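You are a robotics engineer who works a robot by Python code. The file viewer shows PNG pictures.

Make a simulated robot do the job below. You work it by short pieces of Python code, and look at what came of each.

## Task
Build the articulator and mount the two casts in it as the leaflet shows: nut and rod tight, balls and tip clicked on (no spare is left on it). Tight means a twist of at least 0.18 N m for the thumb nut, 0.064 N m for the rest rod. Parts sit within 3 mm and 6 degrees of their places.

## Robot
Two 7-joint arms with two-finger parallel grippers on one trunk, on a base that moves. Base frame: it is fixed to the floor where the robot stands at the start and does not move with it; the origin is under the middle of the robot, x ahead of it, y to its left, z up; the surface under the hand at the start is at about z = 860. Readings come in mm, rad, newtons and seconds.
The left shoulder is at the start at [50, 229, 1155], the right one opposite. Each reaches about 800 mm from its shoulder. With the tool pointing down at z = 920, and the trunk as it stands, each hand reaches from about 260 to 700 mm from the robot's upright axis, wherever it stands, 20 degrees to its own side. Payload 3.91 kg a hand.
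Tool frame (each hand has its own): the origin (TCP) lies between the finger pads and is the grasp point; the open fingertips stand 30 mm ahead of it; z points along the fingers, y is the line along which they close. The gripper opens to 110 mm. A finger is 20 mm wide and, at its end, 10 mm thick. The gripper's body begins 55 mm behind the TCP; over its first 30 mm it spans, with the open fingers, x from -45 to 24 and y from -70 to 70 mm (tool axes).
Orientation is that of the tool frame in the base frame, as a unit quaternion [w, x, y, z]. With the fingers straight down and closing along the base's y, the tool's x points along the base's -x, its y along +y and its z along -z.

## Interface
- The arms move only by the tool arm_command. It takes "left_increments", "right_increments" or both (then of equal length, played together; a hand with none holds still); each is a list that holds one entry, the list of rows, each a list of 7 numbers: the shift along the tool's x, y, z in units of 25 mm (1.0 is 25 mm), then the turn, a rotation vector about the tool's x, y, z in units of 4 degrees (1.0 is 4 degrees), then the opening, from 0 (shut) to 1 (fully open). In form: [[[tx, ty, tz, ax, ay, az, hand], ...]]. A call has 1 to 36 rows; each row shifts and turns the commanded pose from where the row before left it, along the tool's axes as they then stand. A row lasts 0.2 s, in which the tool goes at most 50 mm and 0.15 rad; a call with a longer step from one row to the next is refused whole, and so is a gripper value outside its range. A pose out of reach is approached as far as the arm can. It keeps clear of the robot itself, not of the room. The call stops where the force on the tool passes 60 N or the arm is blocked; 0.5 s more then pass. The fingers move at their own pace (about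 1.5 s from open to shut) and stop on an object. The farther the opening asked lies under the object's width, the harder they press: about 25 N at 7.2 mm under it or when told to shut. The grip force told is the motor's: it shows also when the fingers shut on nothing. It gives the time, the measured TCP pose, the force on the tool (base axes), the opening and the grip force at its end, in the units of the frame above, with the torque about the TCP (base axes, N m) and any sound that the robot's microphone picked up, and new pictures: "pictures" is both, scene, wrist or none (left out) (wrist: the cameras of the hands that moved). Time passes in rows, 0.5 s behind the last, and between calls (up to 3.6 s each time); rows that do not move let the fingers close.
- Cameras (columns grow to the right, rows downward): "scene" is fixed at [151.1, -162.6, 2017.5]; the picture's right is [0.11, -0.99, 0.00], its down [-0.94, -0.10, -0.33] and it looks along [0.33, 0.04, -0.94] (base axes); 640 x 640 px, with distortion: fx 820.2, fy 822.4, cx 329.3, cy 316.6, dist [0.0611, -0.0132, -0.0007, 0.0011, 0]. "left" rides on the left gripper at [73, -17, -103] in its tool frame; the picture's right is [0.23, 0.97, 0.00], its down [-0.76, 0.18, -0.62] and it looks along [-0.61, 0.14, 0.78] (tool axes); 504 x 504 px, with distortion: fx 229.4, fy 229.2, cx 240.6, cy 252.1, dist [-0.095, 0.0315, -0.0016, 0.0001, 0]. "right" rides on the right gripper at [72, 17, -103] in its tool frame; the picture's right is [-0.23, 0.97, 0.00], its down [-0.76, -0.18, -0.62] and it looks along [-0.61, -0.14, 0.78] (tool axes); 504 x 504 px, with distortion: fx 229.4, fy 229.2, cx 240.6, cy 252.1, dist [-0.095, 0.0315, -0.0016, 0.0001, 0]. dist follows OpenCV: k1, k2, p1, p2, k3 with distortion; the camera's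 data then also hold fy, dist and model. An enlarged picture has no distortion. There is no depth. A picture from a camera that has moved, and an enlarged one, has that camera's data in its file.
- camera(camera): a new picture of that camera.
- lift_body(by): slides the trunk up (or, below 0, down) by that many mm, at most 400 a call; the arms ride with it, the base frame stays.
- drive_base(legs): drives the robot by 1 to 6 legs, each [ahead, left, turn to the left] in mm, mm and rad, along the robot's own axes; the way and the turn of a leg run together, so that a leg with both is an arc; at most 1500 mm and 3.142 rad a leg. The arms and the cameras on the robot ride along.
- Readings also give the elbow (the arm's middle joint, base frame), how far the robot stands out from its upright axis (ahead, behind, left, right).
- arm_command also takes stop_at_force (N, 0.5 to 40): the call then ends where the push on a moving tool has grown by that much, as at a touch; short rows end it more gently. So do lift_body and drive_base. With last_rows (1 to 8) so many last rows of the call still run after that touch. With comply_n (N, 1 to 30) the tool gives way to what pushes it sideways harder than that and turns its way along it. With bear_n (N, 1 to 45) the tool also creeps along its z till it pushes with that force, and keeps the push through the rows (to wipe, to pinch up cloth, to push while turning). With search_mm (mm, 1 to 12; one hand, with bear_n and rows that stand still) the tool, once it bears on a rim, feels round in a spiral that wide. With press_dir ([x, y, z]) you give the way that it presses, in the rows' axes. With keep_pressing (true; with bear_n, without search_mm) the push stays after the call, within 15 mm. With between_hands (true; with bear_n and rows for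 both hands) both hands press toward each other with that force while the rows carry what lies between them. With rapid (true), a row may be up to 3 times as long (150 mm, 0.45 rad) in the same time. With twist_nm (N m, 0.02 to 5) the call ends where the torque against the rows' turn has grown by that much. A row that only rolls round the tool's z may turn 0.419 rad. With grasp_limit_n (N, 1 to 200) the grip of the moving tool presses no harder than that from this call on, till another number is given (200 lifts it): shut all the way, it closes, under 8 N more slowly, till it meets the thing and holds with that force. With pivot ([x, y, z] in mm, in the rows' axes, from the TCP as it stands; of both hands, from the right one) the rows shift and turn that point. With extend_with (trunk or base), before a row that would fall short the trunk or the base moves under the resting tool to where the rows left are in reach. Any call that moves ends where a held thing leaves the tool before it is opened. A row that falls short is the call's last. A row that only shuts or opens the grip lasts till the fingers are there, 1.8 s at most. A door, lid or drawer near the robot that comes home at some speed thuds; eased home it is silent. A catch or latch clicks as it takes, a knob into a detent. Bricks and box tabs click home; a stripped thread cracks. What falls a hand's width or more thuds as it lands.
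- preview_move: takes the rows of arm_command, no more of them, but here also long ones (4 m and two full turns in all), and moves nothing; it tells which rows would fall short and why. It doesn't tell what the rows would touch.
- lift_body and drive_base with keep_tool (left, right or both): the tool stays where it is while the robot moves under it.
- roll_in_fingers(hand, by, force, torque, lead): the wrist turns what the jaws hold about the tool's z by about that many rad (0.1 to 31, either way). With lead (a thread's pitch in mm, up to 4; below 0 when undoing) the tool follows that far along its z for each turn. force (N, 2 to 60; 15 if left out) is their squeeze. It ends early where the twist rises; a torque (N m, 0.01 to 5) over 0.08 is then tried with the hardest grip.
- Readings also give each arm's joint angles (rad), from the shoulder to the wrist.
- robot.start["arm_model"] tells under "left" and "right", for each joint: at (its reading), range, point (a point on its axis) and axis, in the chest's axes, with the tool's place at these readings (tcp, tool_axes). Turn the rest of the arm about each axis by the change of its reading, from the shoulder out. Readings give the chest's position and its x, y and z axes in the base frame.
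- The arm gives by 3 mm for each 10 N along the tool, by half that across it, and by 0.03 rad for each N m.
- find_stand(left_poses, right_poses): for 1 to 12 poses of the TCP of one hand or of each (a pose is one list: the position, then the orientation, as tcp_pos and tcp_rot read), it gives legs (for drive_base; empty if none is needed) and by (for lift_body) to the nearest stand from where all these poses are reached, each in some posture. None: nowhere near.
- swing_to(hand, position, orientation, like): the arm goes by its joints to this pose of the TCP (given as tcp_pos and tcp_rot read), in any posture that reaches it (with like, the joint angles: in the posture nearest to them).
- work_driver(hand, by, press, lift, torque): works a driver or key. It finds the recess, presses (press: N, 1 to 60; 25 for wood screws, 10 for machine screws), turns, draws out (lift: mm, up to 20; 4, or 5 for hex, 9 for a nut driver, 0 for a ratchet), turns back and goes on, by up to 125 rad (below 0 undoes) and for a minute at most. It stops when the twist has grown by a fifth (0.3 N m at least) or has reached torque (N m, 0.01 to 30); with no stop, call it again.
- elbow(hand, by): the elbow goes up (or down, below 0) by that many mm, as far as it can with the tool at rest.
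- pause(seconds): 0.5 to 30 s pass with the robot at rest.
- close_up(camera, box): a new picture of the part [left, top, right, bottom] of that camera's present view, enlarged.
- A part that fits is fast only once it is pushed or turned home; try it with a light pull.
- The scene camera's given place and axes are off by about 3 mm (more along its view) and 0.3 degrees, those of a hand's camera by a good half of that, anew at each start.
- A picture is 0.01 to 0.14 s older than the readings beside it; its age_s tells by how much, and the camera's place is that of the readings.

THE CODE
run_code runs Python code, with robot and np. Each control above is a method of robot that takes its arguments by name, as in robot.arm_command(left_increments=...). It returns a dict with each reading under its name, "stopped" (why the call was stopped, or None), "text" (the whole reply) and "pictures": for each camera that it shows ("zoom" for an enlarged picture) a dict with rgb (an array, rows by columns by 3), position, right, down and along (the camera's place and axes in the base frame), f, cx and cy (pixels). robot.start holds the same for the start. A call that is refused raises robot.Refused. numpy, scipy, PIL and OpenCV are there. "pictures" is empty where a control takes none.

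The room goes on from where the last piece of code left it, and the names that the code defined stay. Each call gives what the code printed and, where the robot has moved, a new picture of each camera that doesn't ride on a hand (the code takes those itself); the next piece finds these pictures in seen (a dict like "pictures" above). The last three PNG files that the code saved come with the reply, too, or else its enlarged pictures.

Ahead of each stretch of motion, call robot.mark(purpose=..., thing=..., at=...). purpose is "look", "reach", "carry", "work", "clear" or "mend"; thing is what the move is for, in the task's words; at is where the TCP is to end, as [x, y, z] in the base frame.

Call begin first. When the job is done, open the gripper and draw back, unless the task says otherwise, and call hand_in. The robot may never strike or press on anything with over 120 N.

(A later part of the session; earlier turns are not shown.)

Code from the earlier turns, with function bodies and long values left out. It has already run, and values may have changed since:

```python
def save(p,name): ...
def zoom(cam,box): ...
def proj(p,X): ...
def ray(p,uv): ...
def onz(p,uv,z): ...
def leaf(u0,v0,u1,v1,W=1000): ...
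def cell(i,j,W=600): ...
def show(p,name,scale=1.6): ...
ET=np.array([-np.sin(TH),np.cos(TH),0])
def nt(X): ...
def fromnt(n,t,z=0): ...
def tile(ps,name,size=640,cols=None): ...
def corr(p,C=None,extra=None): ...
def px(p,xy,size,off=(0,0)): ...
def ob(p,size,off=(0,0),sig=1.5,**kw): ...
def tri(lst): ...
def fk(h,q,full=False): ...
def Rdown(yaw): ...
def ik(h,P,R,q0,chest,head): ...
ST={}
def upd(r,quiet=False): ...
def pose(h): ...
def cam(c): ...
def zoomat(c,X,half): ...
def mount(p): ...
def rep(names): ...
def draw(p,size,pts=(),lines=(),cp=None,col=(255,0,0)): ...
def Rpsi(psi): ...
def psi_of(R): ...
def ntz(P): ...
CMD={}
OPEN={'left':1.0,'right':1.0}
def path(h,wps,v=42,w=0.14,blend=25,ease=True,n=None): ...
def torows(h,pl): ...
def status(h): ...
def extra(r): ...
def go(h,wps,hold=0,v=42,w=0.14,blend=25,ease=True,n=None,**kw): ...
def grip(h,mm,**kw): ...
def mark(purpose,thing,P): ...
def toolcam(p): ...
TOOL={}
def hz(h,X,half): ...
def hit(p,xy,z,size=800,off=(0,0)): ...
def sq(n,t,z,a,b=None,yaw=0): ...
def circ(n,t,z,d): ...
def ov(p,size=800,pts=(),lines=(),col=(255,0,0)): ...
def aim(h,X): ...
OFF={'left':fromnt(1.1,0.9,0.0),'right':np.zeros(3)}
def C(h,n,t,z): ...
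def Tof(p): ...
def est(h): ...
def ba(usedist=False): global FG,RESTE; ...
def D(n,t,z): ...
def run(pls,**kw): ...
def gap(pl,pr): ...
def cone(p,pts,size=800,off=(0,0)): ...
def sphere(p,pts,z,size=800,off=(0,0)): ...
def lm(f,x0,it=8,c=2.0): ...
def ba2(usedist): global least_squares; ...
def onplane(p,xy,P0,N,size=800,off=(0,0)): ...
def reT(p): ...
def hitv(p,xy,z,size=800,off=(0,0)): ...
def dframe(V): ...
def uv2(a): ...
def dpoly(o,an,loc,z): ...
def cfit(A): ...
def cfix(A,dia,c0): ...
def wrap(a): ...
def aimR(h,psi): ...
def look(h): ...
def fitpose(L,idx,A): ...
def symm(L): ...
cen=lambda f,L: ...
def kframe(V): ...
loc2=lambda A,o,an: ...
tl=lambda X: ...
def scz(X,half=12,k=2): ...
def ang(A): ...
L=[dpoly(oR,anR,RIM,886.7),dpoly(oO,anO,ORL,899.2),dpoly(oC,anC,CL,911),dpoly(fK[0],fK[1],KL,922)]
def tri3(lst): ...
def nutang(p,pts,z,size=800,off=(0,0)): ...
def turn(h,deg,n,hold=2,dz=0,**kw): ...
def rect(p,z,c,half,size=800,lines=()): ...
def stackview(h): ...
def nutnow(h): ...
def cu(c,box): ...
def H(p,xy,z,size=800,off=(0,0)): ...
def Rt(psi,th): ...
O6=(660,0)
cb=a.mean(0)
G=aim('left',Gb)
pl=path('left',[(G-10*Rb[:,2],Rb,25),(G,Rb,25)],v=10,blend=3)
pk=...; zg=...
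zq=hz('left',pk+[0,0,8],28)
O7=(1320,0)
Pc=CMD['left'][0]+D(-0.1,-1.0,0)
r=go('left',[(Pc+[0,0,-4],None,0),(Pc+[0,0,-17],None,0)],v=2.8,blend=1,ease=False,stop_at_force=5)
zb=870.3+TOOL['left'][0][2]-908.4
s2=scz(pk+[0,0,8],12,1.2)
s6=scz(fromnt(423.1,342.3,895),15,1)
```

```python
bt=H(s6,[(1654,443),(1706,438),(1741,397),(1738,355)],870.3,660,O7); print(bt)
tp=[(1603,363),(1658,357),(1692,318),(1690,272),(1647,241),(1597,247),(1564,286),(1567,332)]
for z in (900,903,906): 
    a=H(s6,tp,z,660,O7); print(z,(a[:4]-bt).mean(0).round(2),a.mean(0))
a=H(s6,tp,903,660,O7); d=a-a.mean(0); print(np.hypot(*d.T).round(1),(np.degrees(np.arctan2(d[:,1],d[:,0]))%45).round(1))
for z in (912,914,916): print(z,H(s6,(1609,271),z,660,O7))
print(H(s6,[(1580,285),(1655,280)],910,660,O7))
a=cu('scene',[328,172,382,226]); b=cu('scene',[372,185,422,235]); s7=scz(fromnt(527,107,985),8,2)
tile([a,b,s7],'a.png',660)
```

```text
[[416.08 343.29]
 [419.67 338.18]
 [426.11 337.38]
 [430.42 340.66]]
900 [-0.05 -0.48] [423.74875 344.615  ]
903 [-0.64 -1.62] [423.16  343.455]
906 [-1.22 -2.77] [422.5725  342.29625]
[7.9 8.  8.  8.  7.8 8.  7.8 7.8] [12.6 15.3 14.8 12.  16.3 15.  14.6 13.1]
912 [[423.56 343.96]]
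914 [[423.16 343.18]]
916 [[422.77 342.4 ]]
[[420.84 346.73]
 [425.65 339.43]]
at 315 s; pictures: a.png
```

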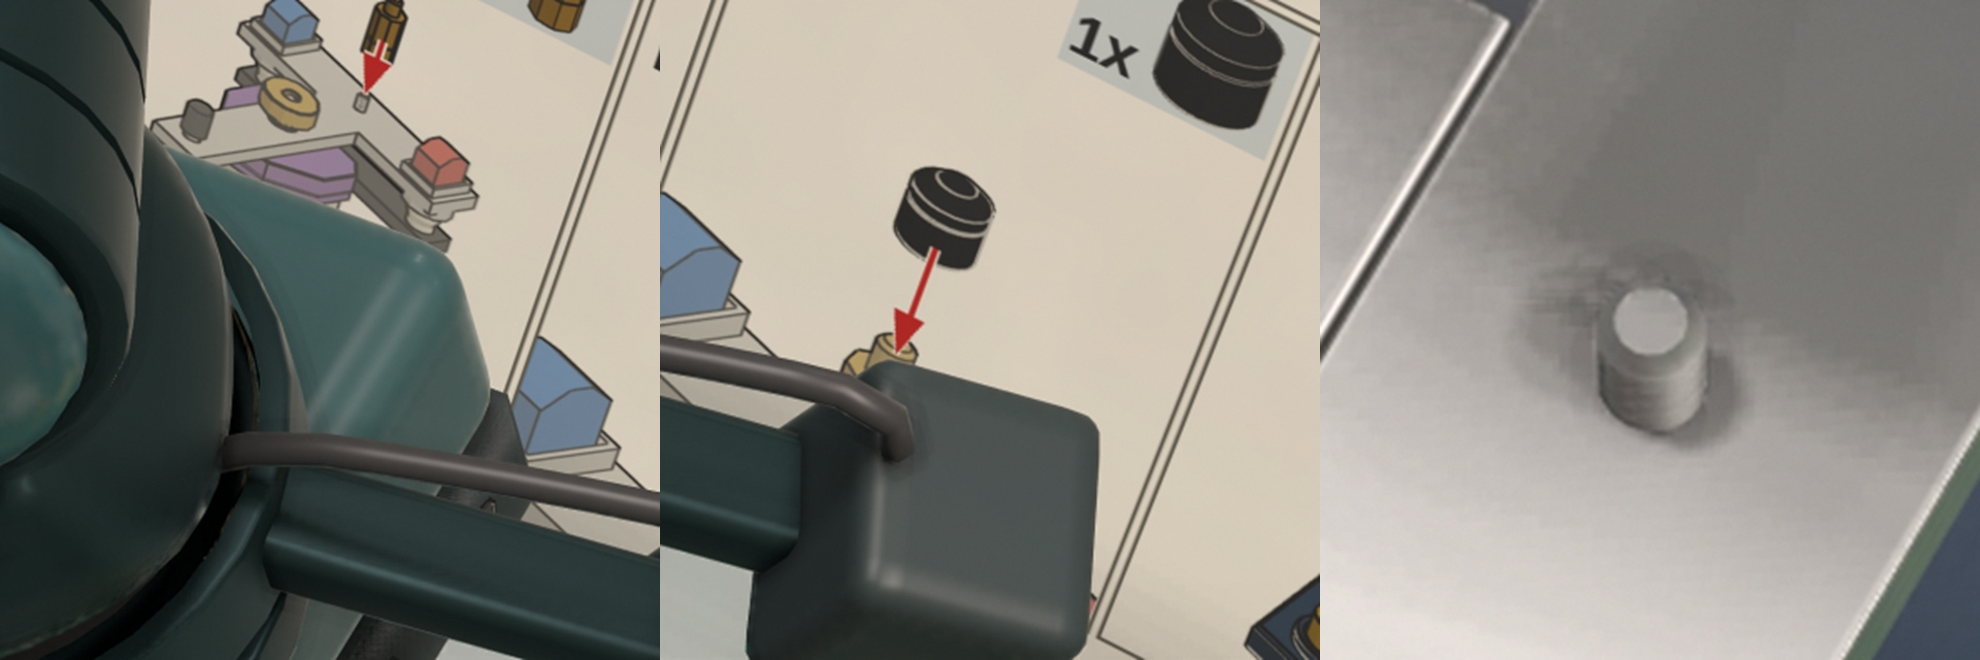

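```python
OFF['left']=D(-1.0,-0.3,1.0)
Pc,Rc=CMD['left']
mark('reach','rest rod',fromnt(423.8,344.9,910.3))
r=go('left',[(Pc-45*Rc[:,2],None,27),(C('left',470,285,1062),Rt(115,3),28),(C('left',423.8,344.9,1000),Rpsi(126.8),28),(C('left',423.8,344.9,944),Rpsi(126.8),28)],blend=45,hold=1)
look('left')
zq=hz('left',fromnt(423.8,344.9,892),28)
s2=scz(fromnt(527,165,975),85,1)
tile([zq,s2],'a.png',800)
```

```text
rows 12 t 317.3 stopped None
  left: ntz [424.6 342.8 945.5] psi 126.6 cmd-err [-0.2 -2.4  2.5] rot-err [ 0.07  0.09 -0.23] F(ntz) [-0.1 -0.  -1.3] T [-0.02, 0.01, 0.0] open 28.1 grip 0.0 q [ 1.62  1.11 -1.73  2.25 -1.63  1.47  0.22]
  est [424.4 343.3 945.3] psi 126.6 z-axis [-0.0022  0.0009 -1.    ] est-cmd [-0.4 -1.9  2.3] cam-tcp [-0.6  1.1 -0.4]
at 317 s; pictures: scene, a.png
```

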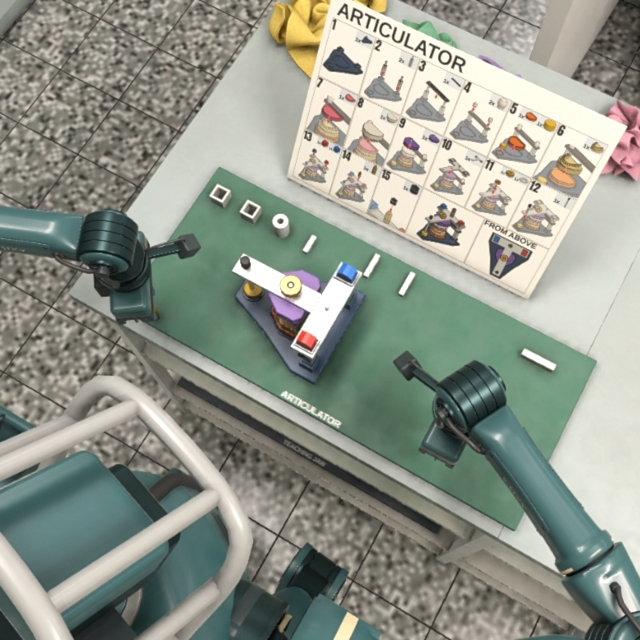

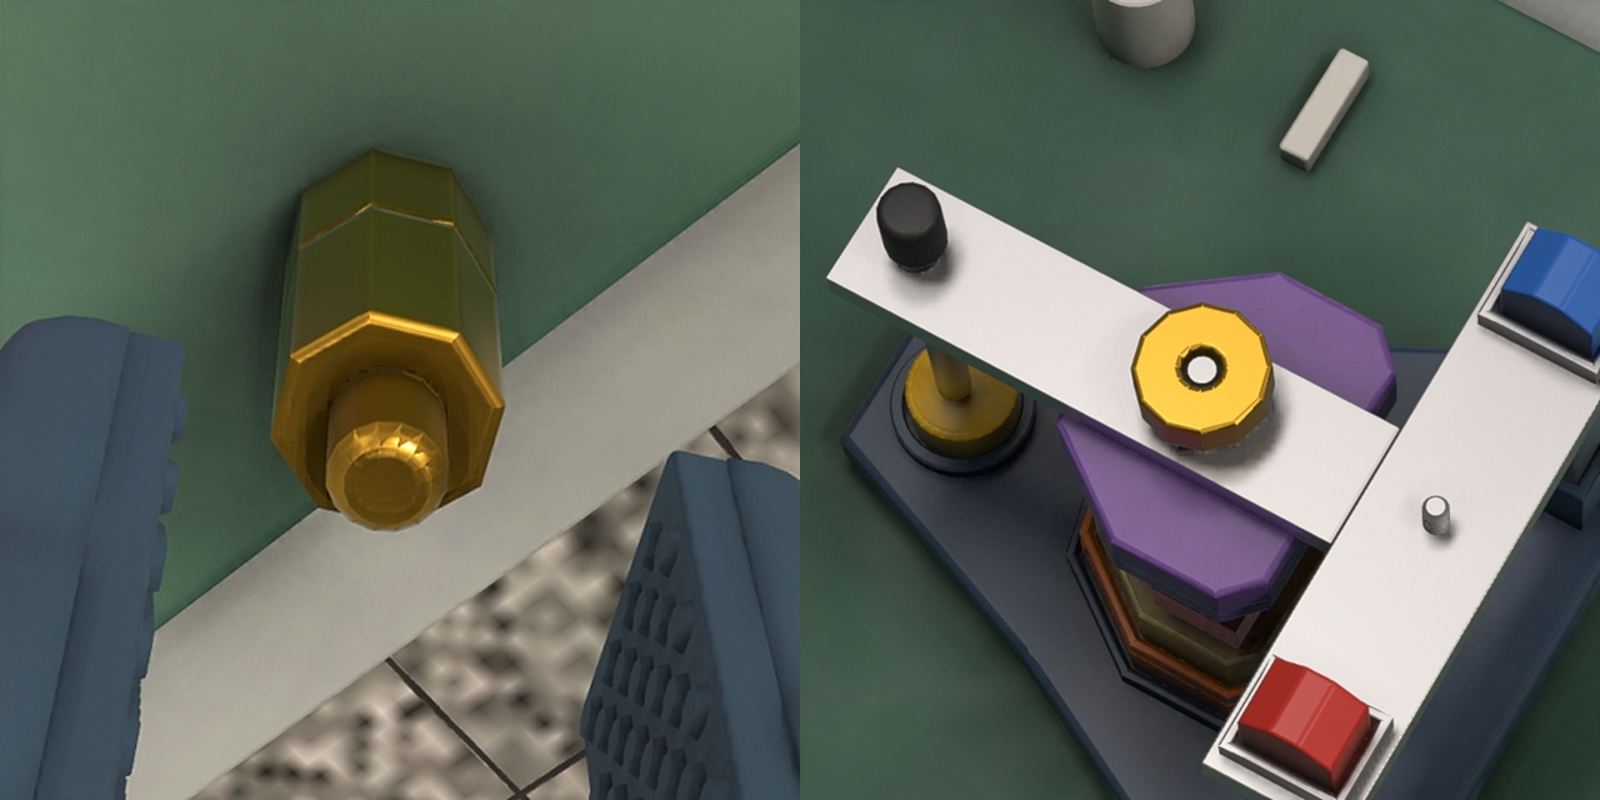

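```python
bt=H(zq,[(302,189),(374,148),(452,168),(492,232)],870.3)
tp=[(291,358),(370,311),(458,333),(504,405),(481,486),(272,440)]
for z in (898,900,902): print(z,(H(zq,tp[:4],z)-bt).mean(0).round(2))
a=H(zq,tp,900.3); cr=(a[0]+a[4]+a[3]+a[5])/4; d=a-cr; va=np.degrees(np.arctan2(d[:,1],d[:,0]))%45; print(cr,np.hypot(*d.T).round(1),va.round(1))
for z in (908,910,912): print(z,H(zq,(386,482),z))
```

```text
898 [-0.46  0.47]
900 [ 0.26 -0.12]
902 [ 0.98 -0.72]
[424.7225 343.685 ] [7.9 8.  7.9 7.9 7.9 7.9] [13.4 12.9 14.2 14.3 13.3 14. ]
908 [[424.54 343.96]]
910 [[425.35 343.27]]
912 [[426.16 342.57]]
at 317 s; pictures: none, as the robot has not moved
```

```python
G=aim('left',fromnt(424.45,343.9,910)); RG=aimR('left',126.2)
r=go('left',[(G,RG,24)],v=14,stop_at_force=6)
look('left'); zq=hz('left',fromnt(423.8,344.9,895),22)
tile([ov(zq,800,pts=[TOOL['left'][0]+TOOL['left'][1][:,2]*(TOOL['left'][0][2]-z) for z in (908,899.5)])],'a.png',800)
```

```text
rows 5 t 319.2 stopped None
  left: ntz [423.1 346.4 907.6] psi 126.2 cmd-err [-1.8  0.6 -0.1] rot-err [ 0.09 -0.07 -0.23] F(ntz) [ 0.8  0.  -0.5] T [-0.01, 0.0, 0.0] open 24.2 grip 0.1 q [ 1.53  1.11 -1.77  2.23 -1.73  1.4   0.21]
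  est [423.9 346.  907.5] psi 126.15 z-axis [-0.0009  0.0015 -1.    ] est-cmd [-1.   0.1 -0.2] cam-tcp [ 1.7 -0.9 -0.2]
at 319 s; pictures: scene, a.png
```

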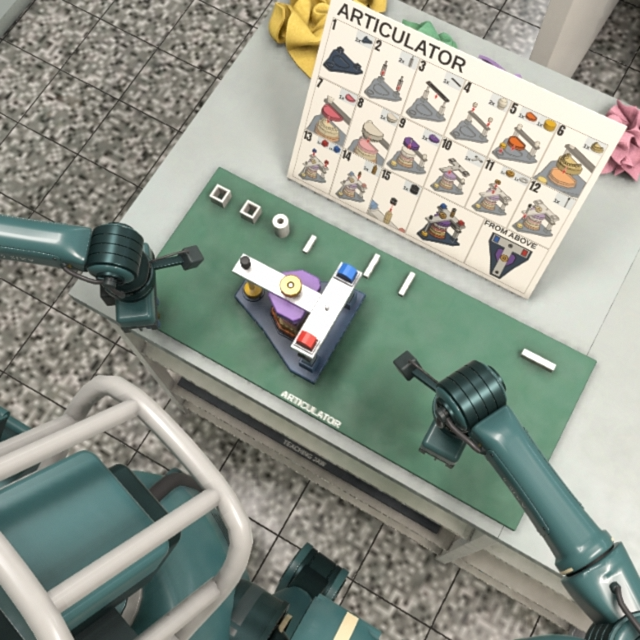

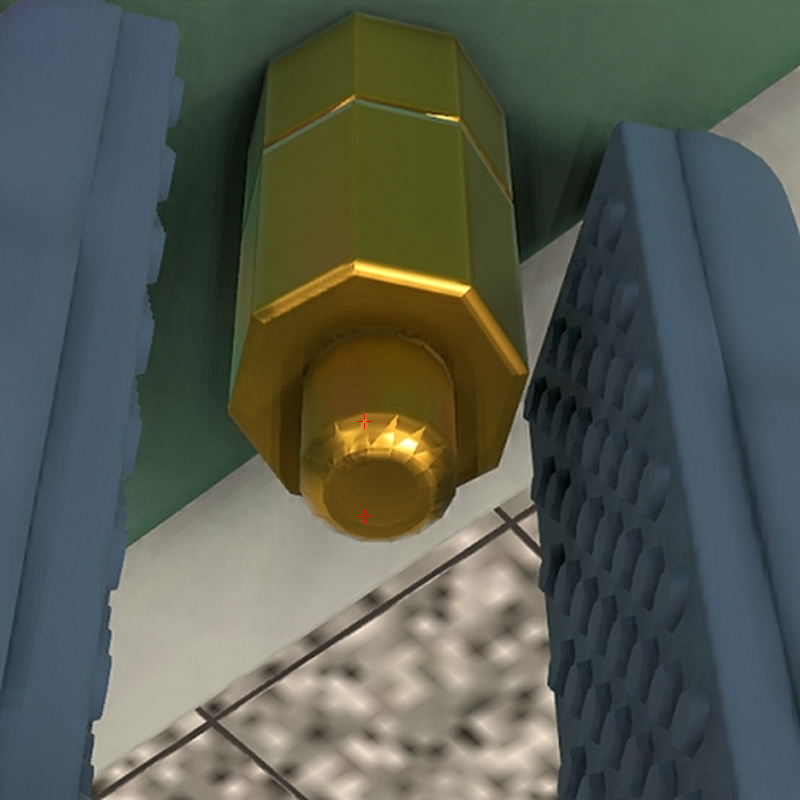

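```python
cr=H(zq,[(228,410),(528,374)],899.3).mean(0); print(cr,H(zq,(378,492),908))
G=aim('left',fromnt(cr[0],cr[1],909.5))
go('left',[(G,None,21)],n=1)
grip('left',0)
look('left'); zg=hz('left',fromnt(423.8,344.9,892),24); Tg=TOOL['left']
tile([ov(zg,800,pts=[TOOL['left'][0]+TOOL['left'][1][:,2]*(TOOL['left'][0][2]-z) for z in (908,899.5,870.3)])],'a.png',800)
st=fromnt(526.8,106.6,990)
for ps in (0,45,90,135,180,225,270): print(ps,round(gap([(st+[0,0,35],Rpsi(ps),0)],[(CMD['right'][0],CMD['right'][1],0)])))
```

```text
[424.77 344.34] [[424.61 344.47]]
rows 1 t 320.0 stopped None
  left: ntz [425.7 344.4 909.4] psi 126.2 cmd-err [-0.1  0.2 -0.3] rot-err [ 0.09 -0.07 -0.23] F(ntz) [ 0.4 -0.   0.5] T [-0.01, 0.0, 0.02] open 21.0 grip 0.1 q [ 1.54  1.1  -1.77  2.23 -1.72  1.4   0.21]
rows 1 t 320.6 stopped None
  >> left_mean force: [-0.46, -0.12, -0.03]
  left: ntz [425.6 344.3 909.5] psi 126.2 cmd-err [-0.1  0.1 -0.2] rot-err [ 0.09 -0.07 -0.23] F(ntz) [-1.  -0.2  0.1] T [0.0, 0.0, 0.02] open 14.9 grip 25.0 q [ 1.54  1.1  -1.77  2.23 -1.72  1.4   0.21]
  est [426.1 344.3 909.8] psi 126.17 z-axis [-0.0006  0.0011 -1.    ] est-cmd [0.4 0.1 0.1] cam-tcp [ 1.  -0.   0.7]
0 108
45 107
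90 117
135 113
180 108
225 138
270 147
at 321 s; pictures: scene, a.png
```

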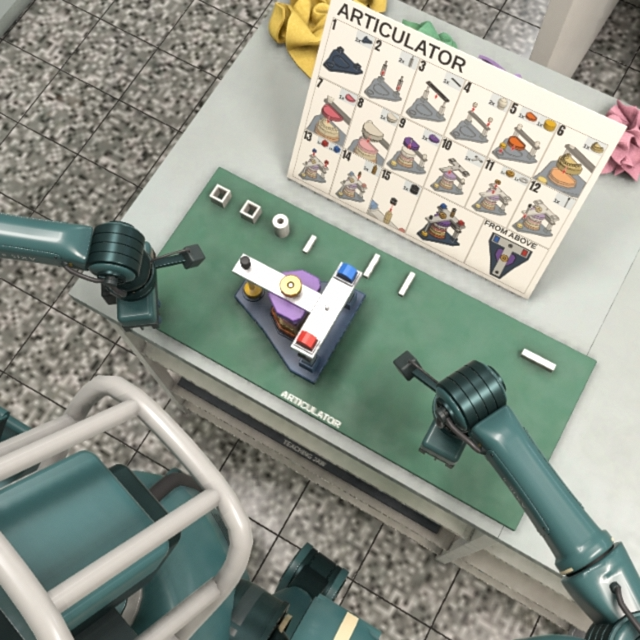

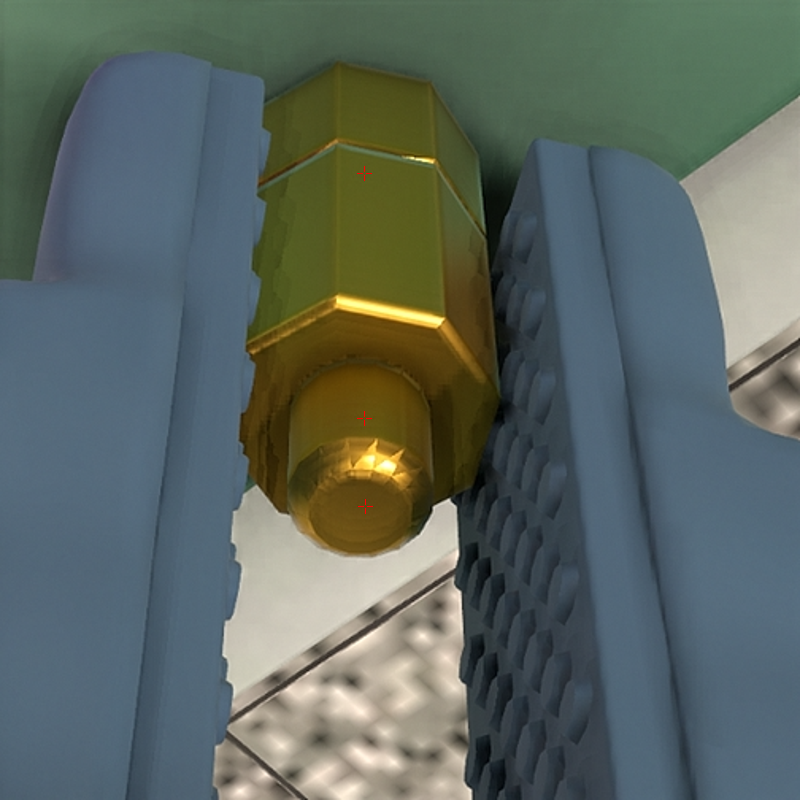

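```python
OFF['left']=D(-0.3,-0.3,0.5)
mark('carry','rest rod',fromnt(526.8,106.6,1026))
Pc=CMD['left'][0]
r=go('left',[(Pc+[0,0,50],None,0),(C('left',450,285,1066),Rpsi(150),0),(C('left',526.8,106.6,1070),Rpsi(190),0),(C('left',526.8,106.6,1043),Rpsi(190),0)],blend=45,hold=1)
look('left'); T_=TOOL['left']
zq=hz('left',fromnt(526.8,106.6,995),20)
s2=scz(fromnt(526.8,106.6,995),10,1.5)
tile([ov(zq,800,pts=[T_[0]+T_[1][:,2]*(T_[0][2]-z) for z in (990,981)]),s2],'a.png',800)
```

```text
rows 13 t 323.7 stopped None
  left: ntz [ 525.7  107.9 1043.5] psi -170.2 cmd-err [-1.4  1.   1. ] rot-err [-0.13 -0.1  -0.17] F(ntz) [ 0.3 -0.3 -0.7] T [0.01, 0.0, 0.02] open 14.9 grip 24.2 q [ 1.81  0.24 -1.64  1.53 -1.34  1.57  1.47]
  est [ 525.9  106.7 1043.7] psi -170.21 z-axis [ 0.0023 -0.0021 -1.    ] est-cmd [-1.2 -0.2  1.2] cam-tcp [ 0.5 -2.4  0.4]
at 324 s; pictures: scene, a.png
```

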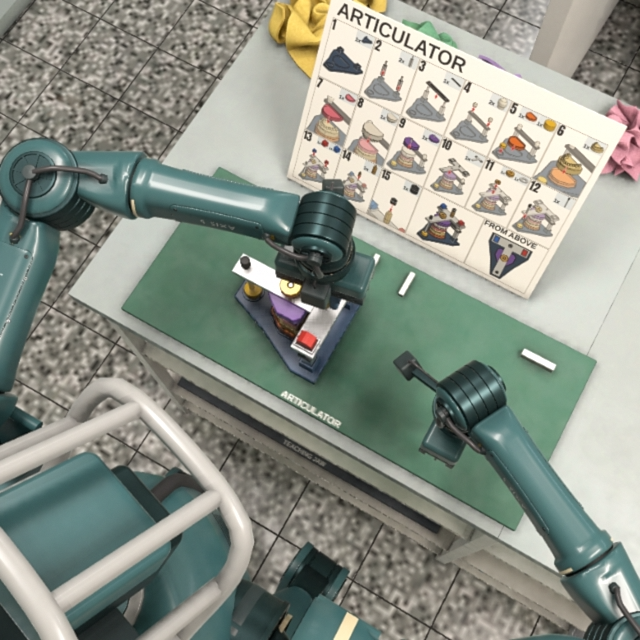

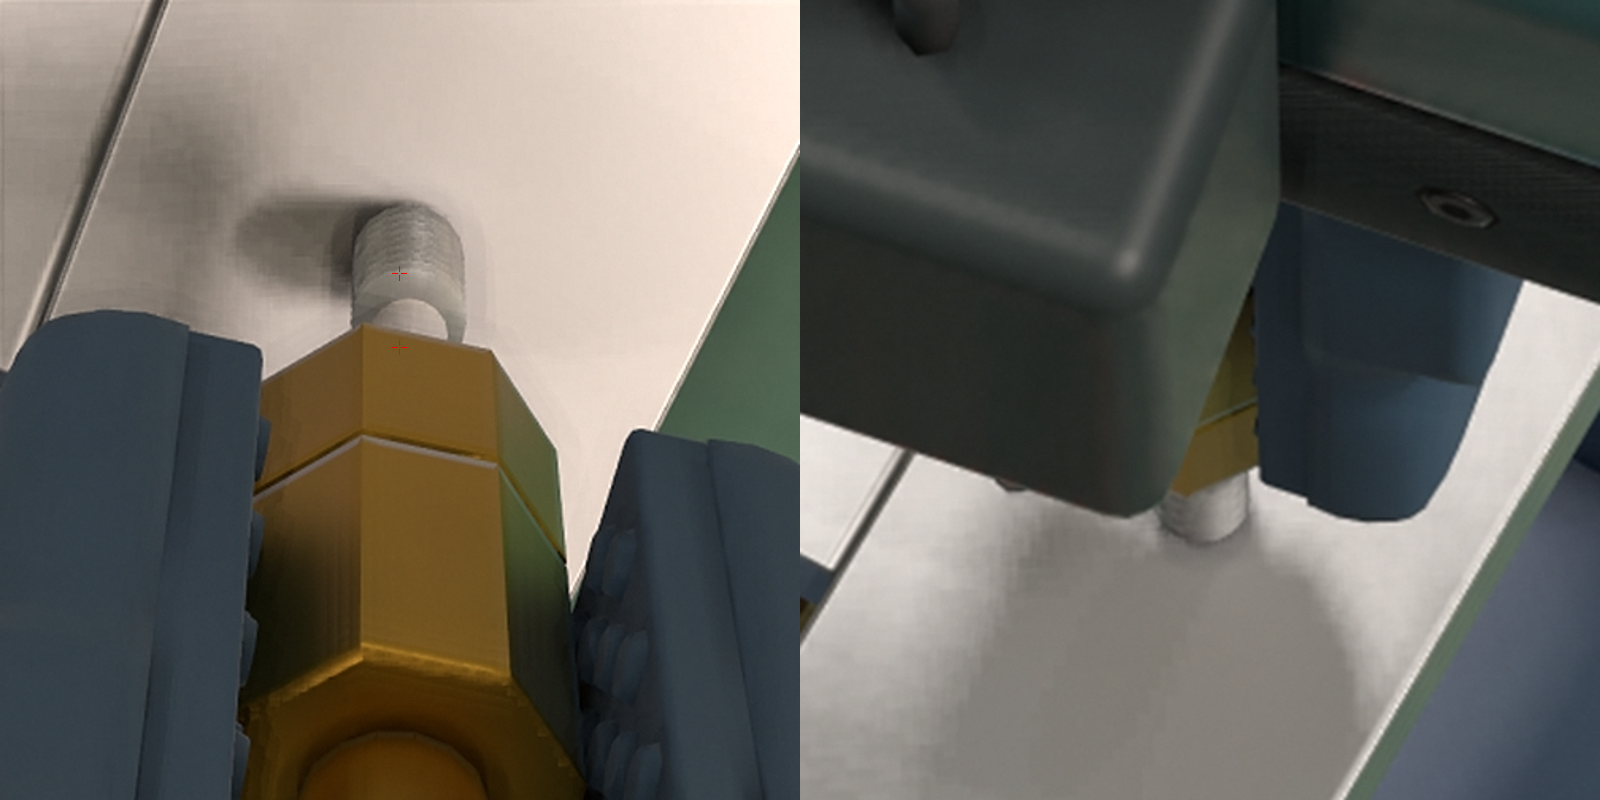

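```python
for z in (978.3,980,981,982):
    f=H(zq,[(162,0),(45,325)],z); b=H(zq,[(800,147),(655,430)],z)
    print(z,f[:,1],b[:,1],(f[:,1].mean()-b[:,1].mean()).round(2),H(zq,(409,251),z),H(zq,(411,333),z+9.5))
zb=T_[0][2]-39.5
a=H(zq,[(362,323),(492,350),(558,452)],zb); print(a, ntz(T_[0]+T_[1][:,2]*39.5))
an0=190-126.17+13.7
print([ (a[i]-7.95*uv2(an0+k)).round(2) for i,k in ((0,-45-0),(1,-90),(2,-135))])
```

```text
978.3 [123.12 122.78] [89.31 89.23] 33.68 [[526.35 106.08]] [[526.07 105.91]]
980 [123.24 122.91] [89.79 89.7 ] 33.33 [[527.03 106.38]] [[526.79 106.23]]
981 [123.32 122.98] [90.06 89.98] 33.13 [[527.43 106.56]] [[527.22 106.42]]
982 [123.39 123.06] [90.34 90.26] 32.92 [[527.83 106.74]] [[527.64 106.61]]
[[532.63 111.29]
 [533.74 105.21]
 [530.2  100.19]] [ 526.03569847  106.58783413 1004.20385039]
[array([525.93, 107.01]), array([525.98, 106.93]), array([525.92, 106.89])]
at 324 s; pictures: none, as the robot has not moved
```

```python
Pc=CMD['left'][0]+D(0.95,-0.65,0)
r=go('left',[(Pc+[0,0,-6],None,0),(Pc+[0,0,-24],None,0)],v=2.8,blend=1,ease=False,stop_at_force=4)
look('left'); T_=TOOL['left']; print('bottom',T_[0][2]-39.5)
zq=hz('left',fromnt(526.8,106.6,990),26)
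s2=scz(fromnt(526.8,106.6,995),10,1.5)
tile([ov(zq,800,pts=[T_[0]+T_[1][:,2]*(T_[0][2]-z) for z in (980,)]),s2],'a.png',800)
```

```text
rows 9 t 326.2 stopped stopped in row 9 (left hand): the force on the tool changed by as much as was asked; the commanded pose now lies on the row's line, as far along as the tool got
  left: ntz [ 526.5  105.2 1023.9] psi -170.3 cmd-err [-1.5 -1.1  0.5] rot-err [-0.33  0.15 -0.28] F(ntz) [0.5 0.2 0.9] T [-0.02, 0.06, 0.02] open 14.9 grip 25.1 q [ 1.78  0.24 -1.66  1.54 -1.37  1.54  1.47]
  est [ 527.   104.8 1023.7] psi -170.3 z-axis [ 0.0011 -0.0049 -1.    ] est-cmd [-1.  -1.5  0.3] cam-tcp [ 1.  -0.8 -0.3]
bottom 984.2332488924269
at 326 s; pictures: scene, a.png
```

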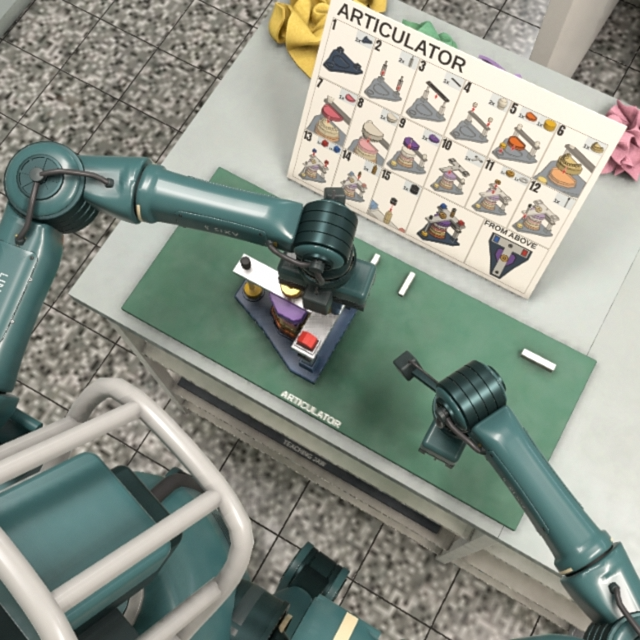

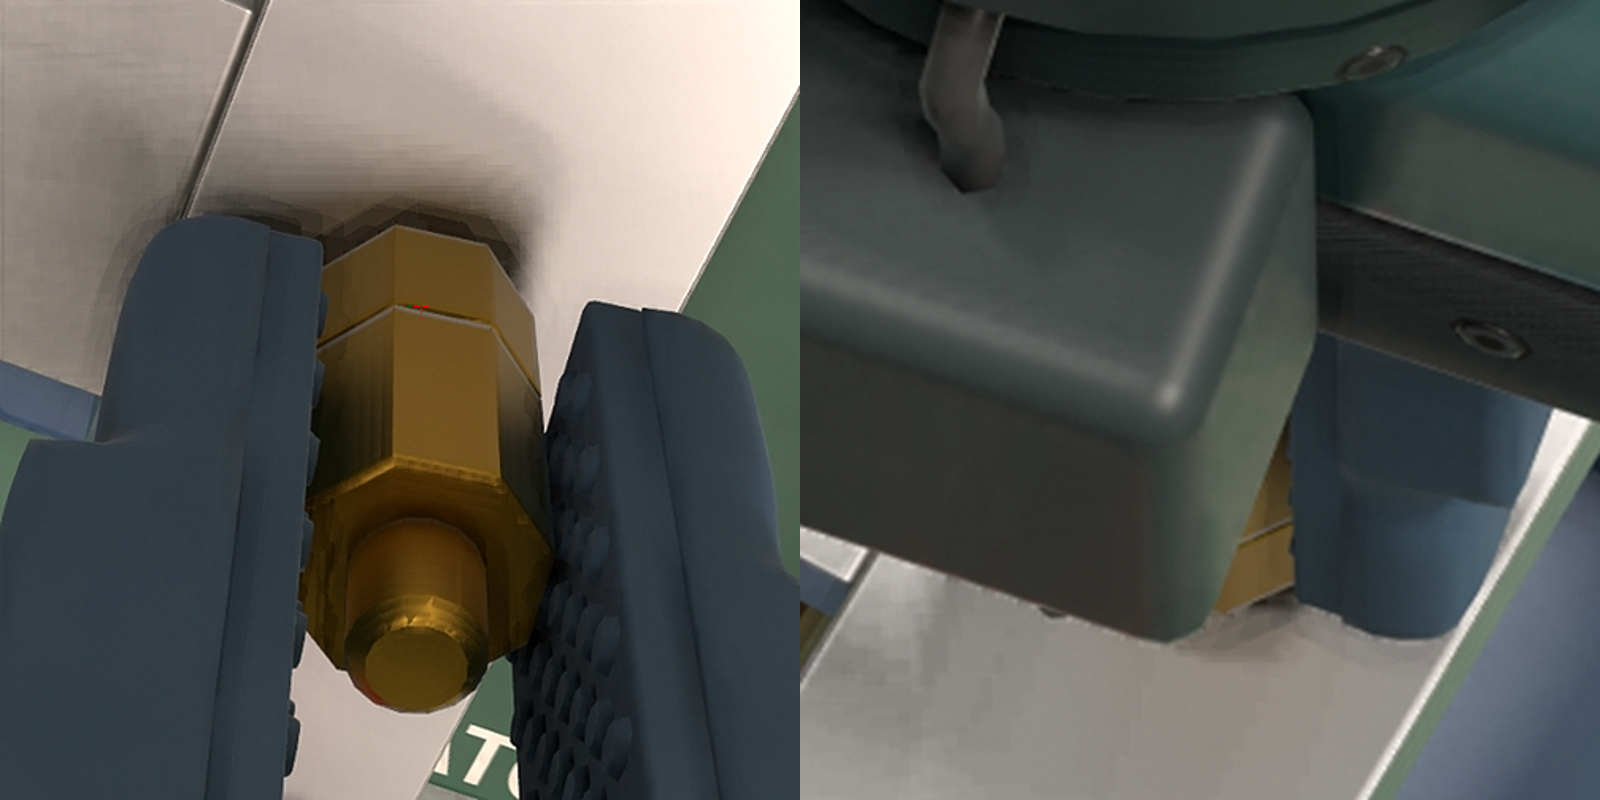

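```python
print(H(zq,[(800,92),(680,310)],980),H(zq,[(258,0),(185,215)],980))
r=go('left',[(CMD['left'][0]+D(-0.2,1.0,-0.6),None,0)],n=1)
mark('work','rest rod',fromnt(526.8,106.3,1020))
r=upd(robot.roll_in_fingers(hand='left',by=31,force=15,torque=0.10,lead=1.0),True)
print('\n'.join(l for l in r['text'].split('\n') if not l.startswith('right')))
OFF['left']=np.zeros(3); P,R=pose('left'); CMD['left']=[P,R]; OPEN['left']=ST['left_opening']/110
look('left'); T_=TOOL['left']
zq=hz('left',fromnt(526.8,106.6,995),28)
s2=scz(fromnt(527,165,975),85,1)
tile([zq,ov(s2,800,lines=L,pts=[fromnt(526,235,978.3),fromnt(527.3,163.6,994)])],'a.png',800)
```

```text
[[550.3   88.1 ]
 [533.63  88.23]] [[542.42 122.14]
 [527.12 121.58]]
rows 1 t 326.7 stopped None
  left: ntz [ 526.6  106.6 1023.2] psi -170.3 cmd-err [-1.3 -0.6  0.4] rot-err [-0.34  0.04 -0.28] F(ntz) [ 0.6 -0.6  2.2] T [-0.03, 0.05, 0.01] open 14.9 grip 25.1 q [ 1.78  0.24 -1.66  1.54 -1.37  1.54  1.47]
time: 388.3
left_tcp_pos: [523.3, -112.6, 1021.7]
left_tcp_rot: [0.006, -0.348, 0.938, 0.001]
left_ft_force: [0.1, 0.7, -0.6]
left_mean force: [0.03, -0.07, -0.05]
left_torque: [0.01, 0.0, -0.02]
left_opening: 24.9
left_grasp_force: 0.1
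left_joint angles: [1.607, 0.229, -1.443, 1.548, -1.548, 1.714, -0.693]
left_elbow: [552.5, 184.9, 1166.5]
trunk travel left (down, up): [-375.0, 128.0]
robot x, y, heading: [114.3, 73.9, -0.418]
stands out: [510.0, 295.0, 338.0, 538.0]
chest position: [113.7, 70.9, 1155.7]
chest axes: [[0.9145, -0.4045, 0.0], [0.4045, 0.9145, 0.0], [0.0, 0.0, 1.0]]
fingers rolled: 18.431
strokes: 8
stopped: the twist at the wrist rose to the torque asked for
  est [ 526.2  105.7 1021.3] psi 64.24 z-axis [ 0.0079  0.0091 -0.9999] est-cmd [ 1.4  0.3 -0.4] cam-tcp [ 2.9  0.7 -0.7]
at 388 s; pictures: scene, a.png
```

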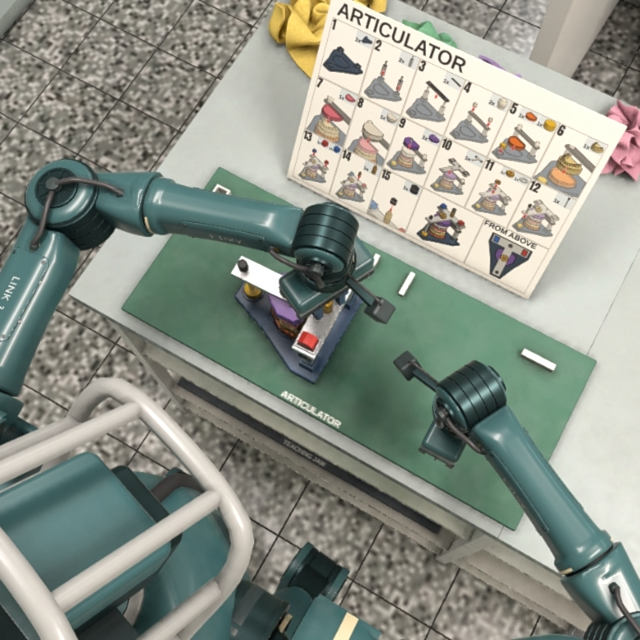

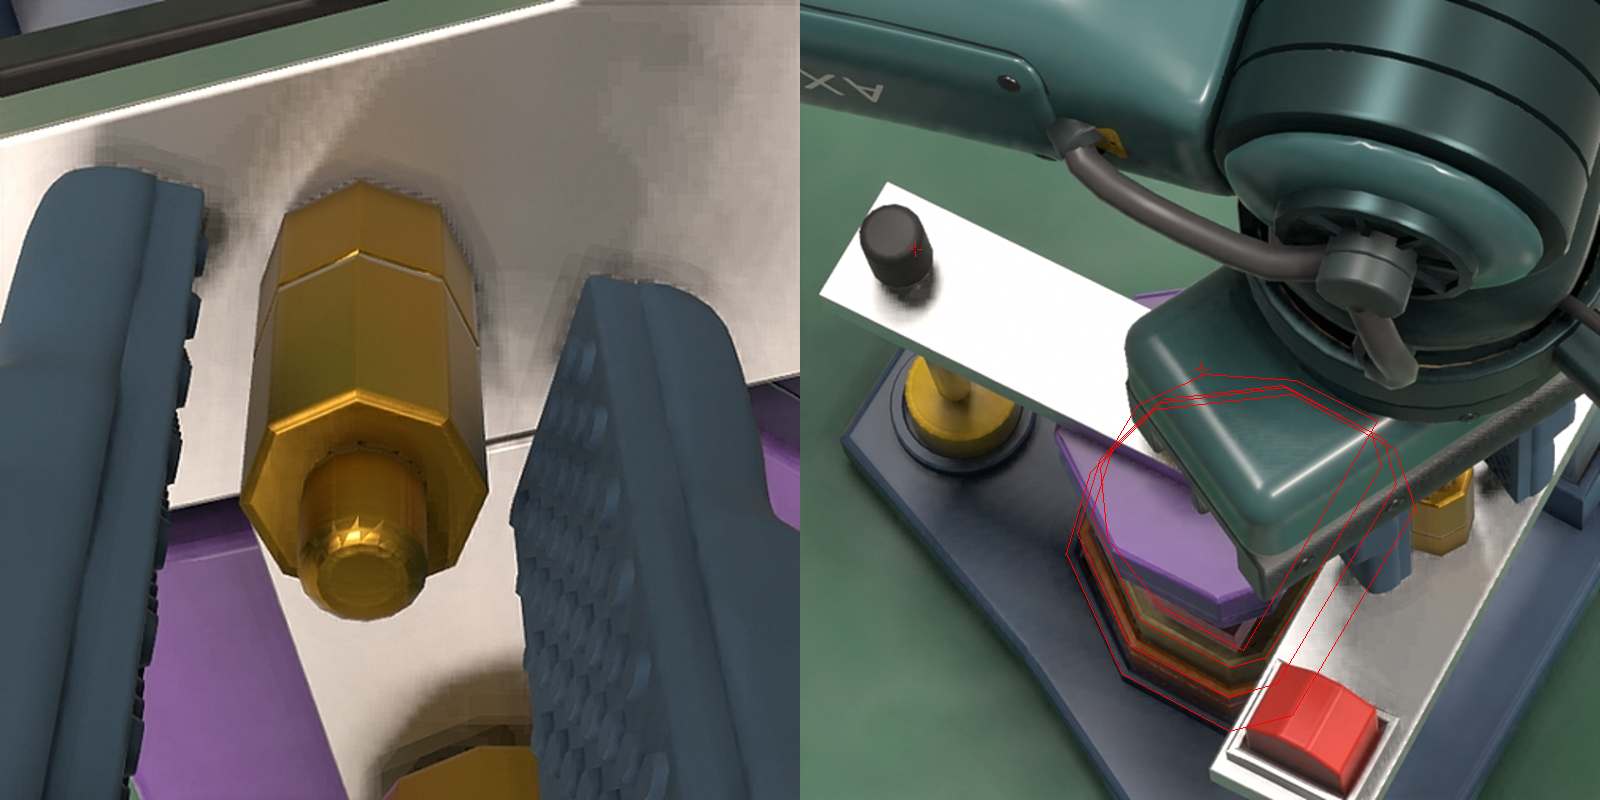

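```python
def armpose():
    "T arm from the scene picture; returns zooms"
    return scz(fromnt(524,240,980),16,1), scz(fromnt(470,105,985),16,1)
a,b=armpose()
bt=H(zq,[(285,213),(361,179),(440,206)],980); print(bt)
tp=[(269,420),(358,390),(450,418),(489,489),(457,561),(241,499),(272,570)]
t_=H(zq,tp,1009); cr=(t_[0]+t_[4]+t_[2]+t_[6]+t_[3]+t_[5])/6; d=t_-cr; print(cr,np.hypot(*d.T).round(1),(np.degrees(np.arctan2(d[:,1],d[:,0]))%45).round(1),(t_[:3]-bt).mean(0))
e=H(zq,[(0,133),(550,0)],980); print(e,np.degrees(np.arctan2(*(e[0]-e[1])[::-1])))
tile([a,b],'a.png',800)
```

```text
[[531.38  99.59]
 [525.33  98.17]
 [520.13 101.49]]
[526.77166667 106.175     ] [8.1 7.7 7.9 8.1 8.1 7.9 8.5] [34.2 34.6 33.7 35.5 37.2 35.4 32.4] [0.01666667 0.19666667]
[[549.86  89.15]
 [509.77  88.1 ]] 1.50029478646912
at 388 s; pictures: a.png
```

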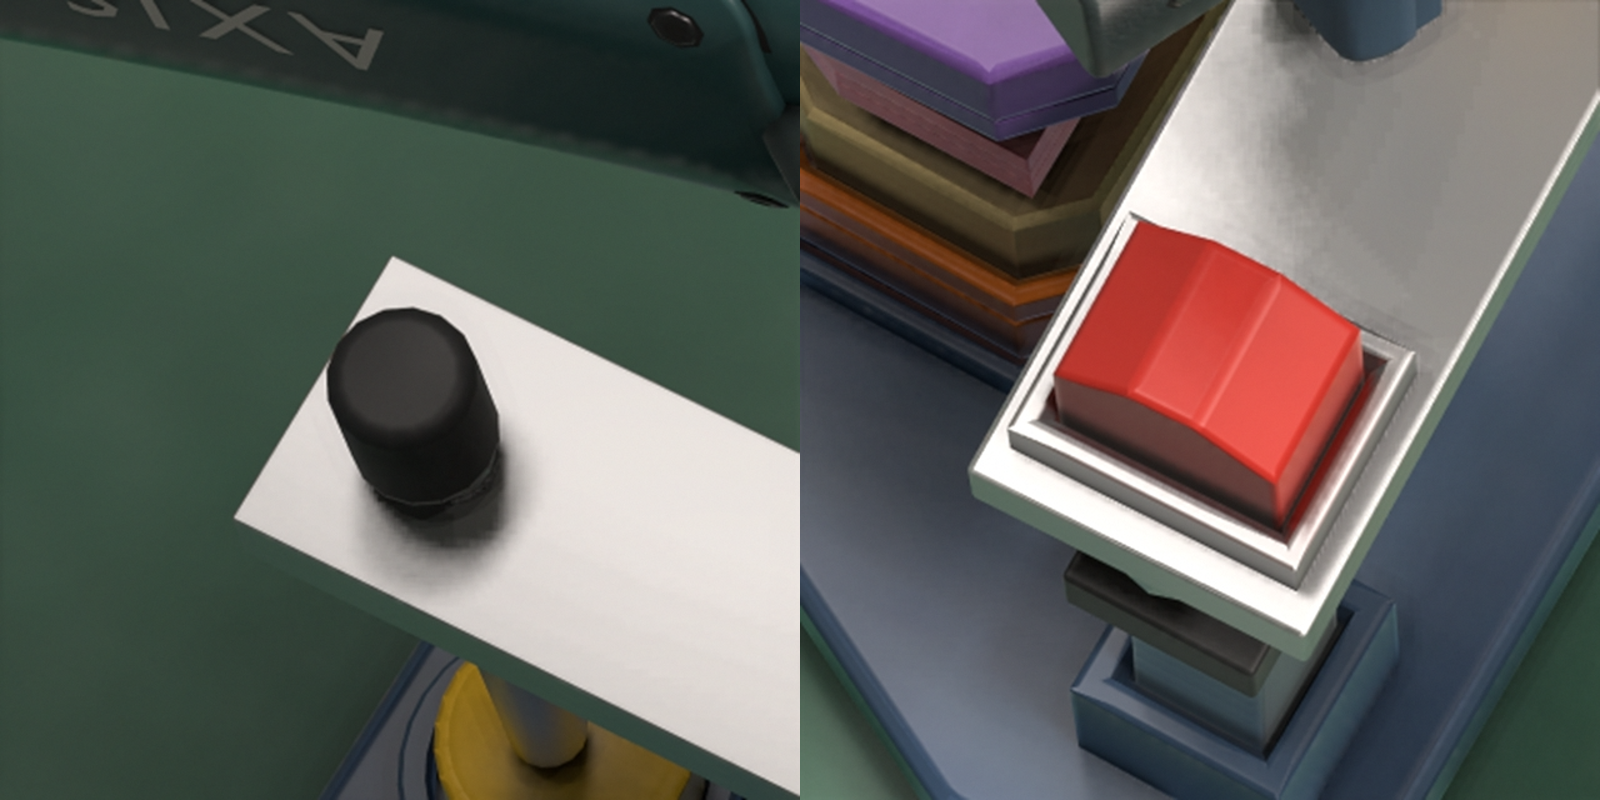

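```python
CMD['left']=[TOOL['left'][0].copy(),CMD['left'][1]]
mark('work','rest rod',fromnt(526.8,106.1,1021))
r=go('left',[(fromnt(526.8,106.1,1021),Rpsi(57.4),21)],n=2)
look('left')
e=fromnt(526.8,106.1,1021)-TOOL['left'][0]; print(ntz(e))
if np.linalg.norm(e[:2])>0.7: go('left',[(CMD['left'][0]+e*[1,1,0],None,19)],n=1)
grip('left',0)
def rodnow():
    look('left'); z=hz('left',fromnt(526.8,106.6,995),30)
    return z,rect(z,1009,(526.8,106.1),14,700),rect(z,980,(526.8,106.1),35,700,[[fromnt(480,89.6,980),fromnt(570,89.8,980)]])
z0,i0,j0=rodnow()
r=turn('left',-16,8,hold=1,twist_nm=0.10)
z1,i1,j1=rodnow()
a,b=armpose()
tile([i0,j0,a,i1,j1,b],'a.png',660,3)
```

```text
rows 2 t 389.0 stopped None
  left: ntz [ 525.1  106.  1020.5] psi 57.6 cmd-err [-1.7 -0.1 -0.5] rot-err [0.11 0.03 0.18] F(ntz) [-0.3 -0.6 -0.1] T [0.01, 0.0, 0.01] open 21.2 grip 0.1 q [ 1.6   0.23 -1.44  1.54 -1.54  1.71 -0.82]
  est [ 525.8  105.6 1020.4] psi 57.59 z-axis [-0.0022  0.002  -1.    ] est-cmd [-1.  -0.5 -0.6] cam-tcp [ 1.4 -0.8 -0.1]
[1.00810672 0.52805316 0.5565117 ]
rows 1 t 389.9 stopped None
  left: ntz [ 526.8  106.  1020.9] psi 57.6 cmd-err [-1.  -0.7 -0.1] rot-err [0.11 0.03 0.18] F(ntz) [-0.3 -0.6 -0.4] T [-0.01, -0.01, 0.02] open 19.0 grip 0.0 q [ 1.6   0.23 -1.44  1.54 -1.54  1.71 -0.82]
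rows 1 t 390.5 stopped None
  >> left_mean force: [0.04, 0.2, 0.02]
  left: ntz [ 526.7  106.1 1020.9] psi 57.5 cmd-err [-1.1 -0.5 -0.1] rot-err [0.22 0.07 0.07] F(ntz) [-1.   0.8  0.5] T [-0.01, -0.01, 0.0] open 14.7 grip 25.1 q [ 1.6   0.23 -1.44  1.54 -1.54  1.71 -0.82]
  est [ 527.5  106.6 1020.8] psi 57.5 z-axis [-0.0029  0.0015 -1.    ] est-cmd [-0.3 -0.  -0.2] cam-tcp [ 1.6  0.9 -0.2]
rows 9 t 391.6 stopped stopped in row 4 (left hand): the torque grew by the amount asked; the commanded pose is now the measured one
  left: ntz [ 526.8  106.  1020.9] psi 53.9 cmd-err [-1.  -0.7 -0.1] rot-err [ 0.03 -0.11  4.48] F(ntz) [ 0.6 -0.9 -0.4] T [0.0, -0.02, -0.03] open 14.6 grip 24.8 q [ 1.6   0.23 -1.44  1.54 -1.54  1.71 -0.88]
  est [ 527.6  106.2 1021.1] psi 53.85 z-axis [ 0.0007  0.0019 -1.    ] est-cmd [0.8 0.3 0.2] cam-tcp [1.5 0.5 0.5]
at 392 s; pictures: scene, a.png
```

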